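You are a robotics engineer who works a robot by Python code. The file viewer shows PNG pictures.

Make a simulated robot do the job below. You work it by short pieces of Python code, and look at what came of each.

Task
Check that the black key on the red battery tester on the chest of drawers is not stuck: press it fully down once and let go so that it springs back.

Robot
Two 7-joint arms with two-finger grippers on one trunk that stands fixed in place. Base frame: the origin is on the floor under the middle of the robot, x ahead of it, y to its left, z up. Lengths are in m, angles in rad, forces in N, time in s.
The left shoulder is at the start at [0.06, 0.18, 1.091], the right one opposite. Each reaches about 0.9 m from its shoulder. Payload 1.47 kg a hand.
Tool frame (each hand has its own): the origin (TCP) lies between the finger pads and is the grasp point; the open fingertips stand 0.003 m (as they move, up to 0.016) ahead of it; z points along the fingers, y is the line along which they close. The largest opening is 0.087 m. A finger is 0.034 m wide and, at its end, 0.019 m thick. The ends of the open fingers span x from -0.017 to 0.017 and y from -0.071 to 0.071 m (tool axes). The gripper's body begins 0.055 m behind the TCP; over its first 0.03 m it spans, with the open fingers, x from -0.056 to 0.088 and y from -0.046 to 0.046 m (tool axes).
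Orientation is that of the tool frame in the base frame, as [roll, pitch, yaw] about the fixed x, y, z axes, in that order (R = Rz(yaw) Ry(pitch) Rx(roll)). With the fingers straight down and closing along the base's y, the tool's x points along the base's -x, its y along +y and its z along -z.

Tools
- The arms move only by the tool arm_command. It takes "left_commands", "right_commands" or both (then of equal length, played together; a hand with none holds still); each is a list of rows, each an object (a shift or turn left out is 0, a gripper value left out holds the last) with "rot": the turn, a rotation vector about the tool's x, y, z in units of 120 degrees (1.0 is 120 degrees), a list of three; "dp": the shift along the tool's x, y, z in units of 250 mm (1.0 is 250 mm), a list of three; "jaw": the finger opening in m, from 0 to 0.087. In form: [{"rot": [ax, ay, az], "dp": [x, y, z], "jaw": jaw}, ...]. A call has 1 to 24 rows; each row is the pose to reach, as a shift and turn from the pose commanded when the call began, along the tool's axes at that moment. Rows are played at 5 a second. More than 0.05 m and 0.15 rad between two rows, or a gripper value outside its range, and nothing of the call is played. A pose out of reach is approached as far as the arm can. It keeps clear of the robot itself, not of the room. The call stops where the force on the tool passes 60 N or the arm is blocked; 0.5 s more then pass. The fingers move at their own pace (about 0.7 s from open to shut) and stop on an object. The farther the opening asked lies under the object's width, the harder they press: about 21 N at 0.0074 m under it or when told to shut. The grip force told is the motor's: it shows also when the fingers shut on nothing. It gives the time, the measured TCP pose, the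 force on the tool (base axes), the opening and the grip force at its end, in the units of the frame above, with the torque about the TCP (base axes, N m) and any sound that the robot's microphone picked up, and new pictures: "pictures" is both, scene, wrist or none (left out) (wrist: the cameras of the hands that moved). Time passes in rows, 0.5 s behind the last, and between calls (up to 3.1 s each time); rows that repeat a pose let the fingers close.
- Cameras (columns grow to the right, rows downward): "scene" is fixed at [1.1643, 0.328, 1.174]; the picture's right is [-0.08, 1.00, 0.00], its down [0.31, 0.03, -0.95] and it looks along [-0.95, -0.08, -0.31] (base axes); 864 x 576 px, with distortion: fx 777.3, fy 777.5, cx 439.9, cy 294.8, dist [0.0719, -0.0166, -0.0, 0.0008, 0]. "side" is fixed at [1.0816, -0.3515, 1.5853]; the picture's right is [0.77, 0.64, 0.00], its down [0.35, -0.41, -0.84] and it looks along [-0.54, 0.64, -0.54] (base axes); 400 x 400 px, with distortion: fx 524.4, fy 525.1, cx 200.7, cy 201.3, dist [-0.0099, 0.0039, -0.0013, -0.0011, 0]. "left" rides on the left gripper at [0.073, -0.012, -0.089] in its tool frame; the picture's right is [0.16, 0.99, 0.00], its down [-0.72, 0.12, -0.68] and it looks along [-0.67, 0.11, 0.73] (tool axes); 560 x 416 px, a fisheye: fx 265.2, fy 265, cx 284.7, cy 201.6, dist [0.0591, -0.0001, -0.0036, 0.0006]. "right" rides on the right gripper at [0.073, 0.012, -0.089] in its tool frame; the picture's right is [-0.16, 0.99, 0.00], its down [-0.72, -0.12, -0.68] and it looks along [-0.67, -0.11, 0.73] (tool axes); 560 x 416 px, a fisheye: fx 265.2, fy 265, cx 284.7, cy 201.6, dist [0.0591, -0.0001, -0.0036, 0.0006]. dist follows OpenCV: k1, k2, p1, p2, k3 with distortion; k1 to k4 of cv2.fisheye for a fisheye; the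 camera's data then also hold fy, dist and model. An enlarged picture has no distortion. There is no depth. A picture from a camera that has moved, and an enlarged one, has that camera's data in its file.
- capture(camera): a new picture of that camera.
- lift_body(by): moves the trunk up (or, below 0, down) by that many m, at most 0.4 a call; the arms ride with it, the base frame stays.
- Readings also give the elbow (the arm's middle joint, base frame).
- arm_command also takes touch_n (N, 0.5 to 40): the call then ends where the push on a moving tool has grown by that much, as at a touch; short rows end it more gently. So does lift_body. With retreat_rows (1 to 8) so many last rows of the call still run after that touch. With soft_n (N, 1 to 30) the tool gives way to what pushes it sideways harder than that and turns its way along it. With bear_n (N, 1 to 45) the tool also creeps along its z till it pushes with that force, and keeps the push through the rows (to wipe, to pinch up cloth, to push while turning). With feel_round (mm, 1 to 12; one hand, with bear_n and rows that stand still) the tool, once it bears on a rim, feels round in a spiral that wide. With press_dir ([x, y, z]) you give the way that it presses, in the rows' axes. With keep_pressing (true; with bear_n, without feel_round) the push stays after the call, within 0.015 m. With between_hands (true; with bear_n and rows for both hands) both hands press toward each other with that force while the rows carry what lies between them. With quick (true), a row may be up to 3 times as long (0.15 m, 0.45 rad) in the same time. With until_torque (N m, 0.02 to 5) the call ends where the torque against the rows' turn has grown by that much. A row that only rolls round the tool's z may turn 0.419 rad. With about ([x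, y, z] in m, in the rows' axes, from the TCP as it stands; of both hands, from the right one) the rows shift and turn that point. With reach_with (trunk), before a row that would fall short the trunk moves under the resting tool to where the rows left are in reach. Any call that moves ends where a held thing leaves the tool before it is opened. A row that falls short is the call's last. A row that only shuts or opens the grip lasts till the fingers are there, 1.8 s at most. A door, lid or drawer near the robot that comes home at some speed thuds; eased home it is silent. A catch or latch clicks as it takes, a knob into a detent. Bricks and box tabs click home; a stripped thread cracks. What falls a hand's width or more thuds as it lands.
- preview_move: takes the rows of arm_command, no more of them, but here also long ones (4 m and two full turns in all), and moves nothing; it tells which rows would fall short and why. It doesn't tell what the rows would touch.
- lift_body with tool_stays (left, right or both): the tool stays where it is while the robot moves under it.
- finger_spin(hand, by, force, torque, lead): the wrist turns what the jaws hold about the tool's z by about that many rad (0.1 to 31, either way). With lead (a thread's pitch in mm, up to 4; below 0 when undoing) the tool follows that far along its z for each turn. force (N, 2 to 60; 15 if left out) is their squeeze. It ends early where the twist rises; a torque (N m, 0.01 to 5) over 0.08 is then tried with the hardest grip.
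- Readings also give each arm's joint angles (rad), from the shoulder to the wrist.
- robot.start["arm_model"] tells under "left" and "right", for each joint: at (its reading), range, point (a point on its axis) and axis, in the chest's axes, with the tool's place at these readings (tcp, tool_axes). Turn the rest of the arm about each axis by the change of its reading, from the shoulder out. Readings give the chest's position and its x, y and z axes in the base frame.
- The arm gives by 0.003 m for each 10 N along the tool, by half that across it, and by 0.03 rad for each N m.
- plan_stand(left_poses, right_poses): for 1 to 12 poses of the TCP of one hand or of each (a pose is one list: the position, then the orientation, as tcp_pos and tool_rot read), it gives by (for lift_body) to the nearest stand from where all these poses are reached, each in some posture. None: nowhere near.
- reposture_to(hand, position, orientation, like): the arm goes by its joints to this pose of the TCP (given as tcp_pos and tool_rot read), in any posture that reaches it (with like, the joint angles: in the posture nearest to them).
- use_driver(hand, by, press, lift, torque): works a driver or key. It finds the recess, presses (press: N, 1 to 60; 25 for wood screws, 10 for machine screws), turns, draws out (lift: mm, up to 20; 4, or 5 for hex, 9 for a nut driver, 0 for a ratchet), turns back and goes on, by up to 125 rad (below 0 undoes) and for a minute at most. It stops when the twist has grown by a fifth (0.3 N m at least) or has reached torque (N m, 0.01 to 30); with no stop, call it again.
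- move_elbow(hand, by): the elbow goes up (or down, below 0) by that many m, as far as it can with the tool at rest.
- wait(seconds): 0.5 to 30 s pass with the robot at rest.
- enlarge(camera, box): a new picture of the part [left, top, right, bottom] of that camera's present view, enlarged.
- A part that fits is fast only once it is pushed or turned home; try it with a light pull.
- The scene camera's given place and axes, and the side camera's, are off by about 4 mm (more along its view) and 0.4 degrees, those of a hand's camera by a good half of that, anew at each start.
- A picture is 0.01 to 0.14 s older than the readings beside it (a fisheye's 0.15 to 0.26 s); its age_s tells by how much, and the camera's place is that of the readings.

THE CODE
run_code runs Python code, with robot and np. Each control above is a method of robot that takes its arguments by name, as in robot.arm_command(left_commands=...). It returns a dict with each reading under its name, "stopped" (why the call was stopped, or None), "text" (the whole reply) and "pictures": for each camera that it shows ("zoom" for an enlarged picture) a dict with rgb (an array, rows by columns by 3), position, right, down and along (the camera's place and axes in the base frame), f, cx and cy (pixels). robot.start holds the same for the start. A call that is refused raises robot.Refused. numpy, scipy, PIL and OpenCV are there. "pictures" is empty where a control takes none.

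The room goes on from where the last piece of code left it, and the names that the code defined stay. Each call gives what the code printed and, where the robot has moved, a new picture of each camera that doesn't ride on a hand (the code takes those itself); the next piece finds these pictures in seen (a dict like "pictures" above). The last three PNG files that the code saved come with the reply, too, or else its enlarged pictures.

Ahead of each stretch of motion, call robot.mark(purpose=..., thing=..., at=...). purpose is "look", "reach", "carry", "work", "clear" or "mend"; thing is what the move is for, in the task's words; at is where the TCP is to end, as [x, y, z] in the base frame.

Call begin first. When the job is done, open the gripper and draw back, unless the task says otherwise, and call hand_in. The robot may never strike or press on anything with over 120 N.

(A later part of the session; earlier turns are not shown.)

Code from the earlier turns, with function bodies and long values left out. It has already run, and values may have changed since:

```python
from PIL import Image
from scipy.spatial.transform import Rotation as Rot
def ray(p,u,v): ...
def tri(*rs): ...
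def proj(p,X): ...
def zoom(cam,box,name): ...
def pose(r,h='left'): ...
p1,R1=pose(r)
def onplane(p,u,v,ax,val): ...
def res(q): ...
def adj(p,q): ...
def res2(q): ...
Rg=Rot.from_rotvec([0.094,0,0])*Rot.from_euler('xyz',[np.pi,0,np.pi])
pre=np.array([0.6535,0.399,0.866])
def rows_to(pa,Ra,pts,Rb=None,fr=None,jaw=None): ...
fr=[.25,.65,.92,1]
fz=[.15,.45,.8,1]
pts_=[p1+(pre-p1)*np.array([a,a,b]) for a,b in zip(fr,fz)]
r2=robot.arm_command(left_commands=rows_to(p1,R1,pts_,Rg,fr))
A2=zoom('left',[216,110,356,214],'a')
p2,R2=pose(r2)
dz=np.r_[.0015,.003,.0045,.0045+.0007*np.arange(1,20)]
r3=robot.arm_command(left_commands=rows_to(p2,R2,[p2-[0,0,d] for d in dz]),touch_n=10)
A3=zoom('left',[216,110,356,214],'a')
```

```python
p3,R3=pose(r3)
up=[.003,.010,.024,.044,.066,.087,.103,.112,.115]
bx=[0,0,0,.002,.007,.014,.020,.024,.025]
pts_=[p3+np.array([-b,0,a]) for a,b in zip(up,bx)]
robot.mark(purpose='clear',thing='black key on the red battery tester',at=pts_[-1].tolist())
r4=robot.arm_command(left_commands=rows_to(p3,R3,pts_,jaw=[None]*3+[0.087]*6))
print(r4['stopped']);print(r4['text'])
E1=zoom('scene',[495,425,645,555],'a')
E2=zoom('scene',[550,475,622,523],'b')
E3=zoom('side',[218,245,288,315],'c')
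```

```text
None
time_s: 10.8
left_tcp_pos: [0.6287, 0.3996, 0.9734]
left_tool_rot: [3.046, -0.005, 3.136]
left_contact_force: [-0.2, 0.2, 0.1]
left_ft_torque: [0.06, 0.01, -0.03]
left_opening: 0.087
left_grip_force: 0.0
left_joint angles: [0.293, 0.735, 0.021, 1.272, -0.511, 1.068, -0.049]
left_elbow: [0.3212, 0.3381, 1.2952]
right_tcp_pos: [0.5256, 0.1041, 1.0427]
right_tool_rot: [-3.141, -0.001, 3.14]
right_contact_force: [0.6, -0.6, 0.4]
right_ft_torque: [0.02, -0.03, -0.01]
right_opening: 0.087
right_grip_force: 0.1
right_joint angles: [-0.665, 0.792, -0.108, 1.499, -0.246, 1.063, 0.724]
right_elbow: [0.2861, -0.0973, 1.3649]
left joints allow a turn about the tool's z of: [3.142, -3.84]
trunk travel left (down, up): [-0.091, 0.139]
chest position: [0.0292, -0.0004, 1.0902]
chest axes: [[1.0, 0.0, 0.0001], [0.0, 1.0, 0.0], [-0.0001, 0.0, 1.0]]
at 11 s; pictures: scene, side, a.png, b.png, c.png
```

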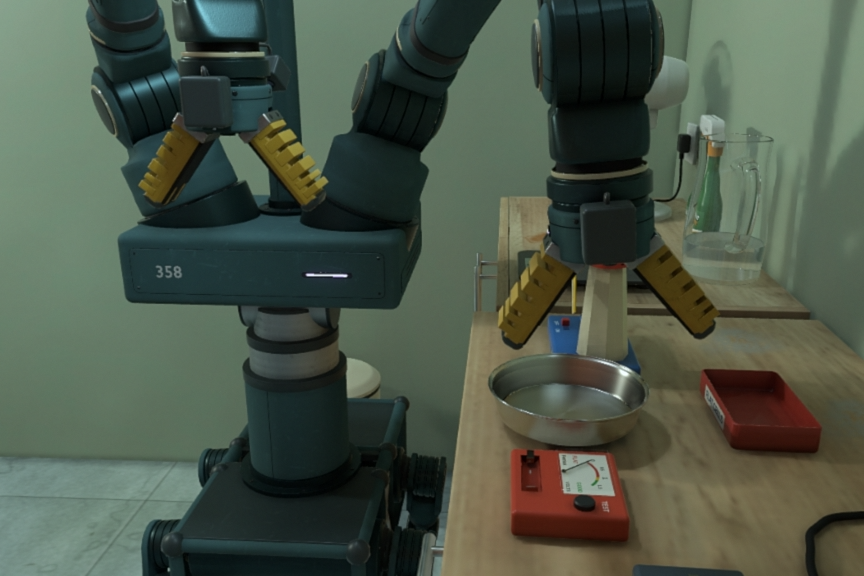

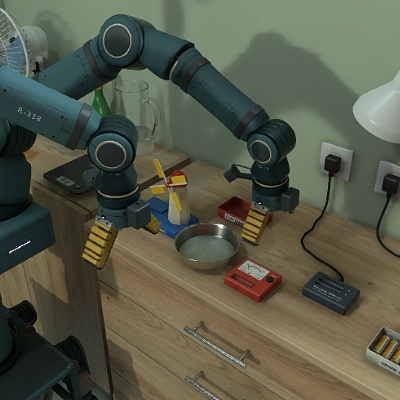

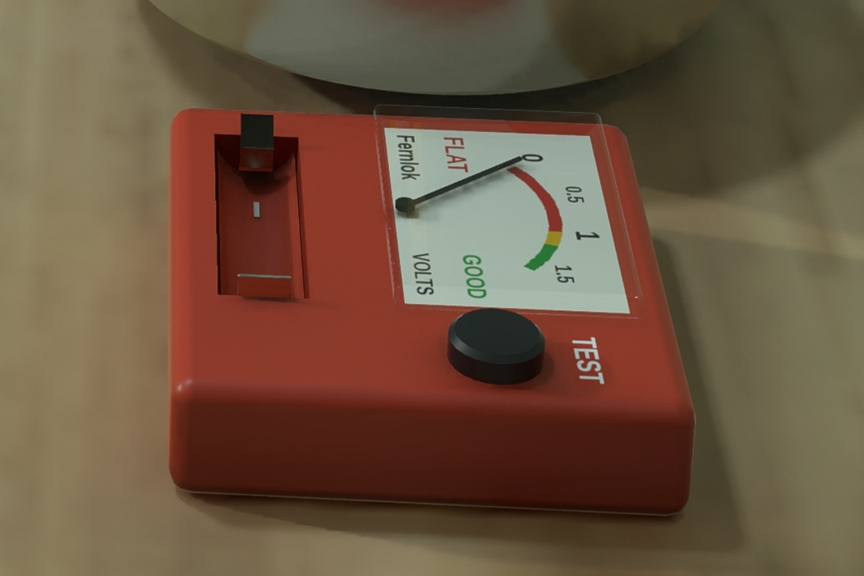

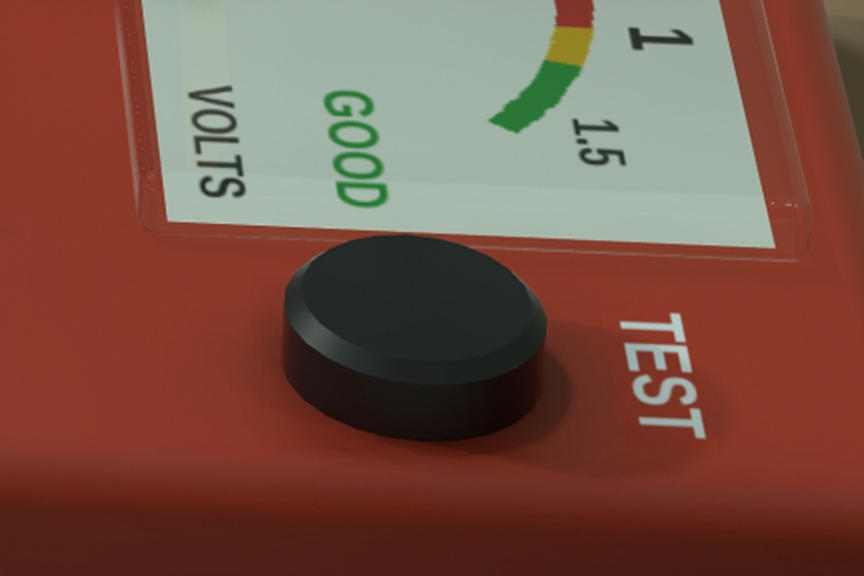

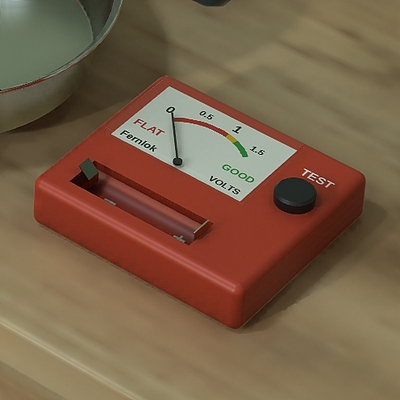

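Request:
hand_in()

```text
Handed in.
```

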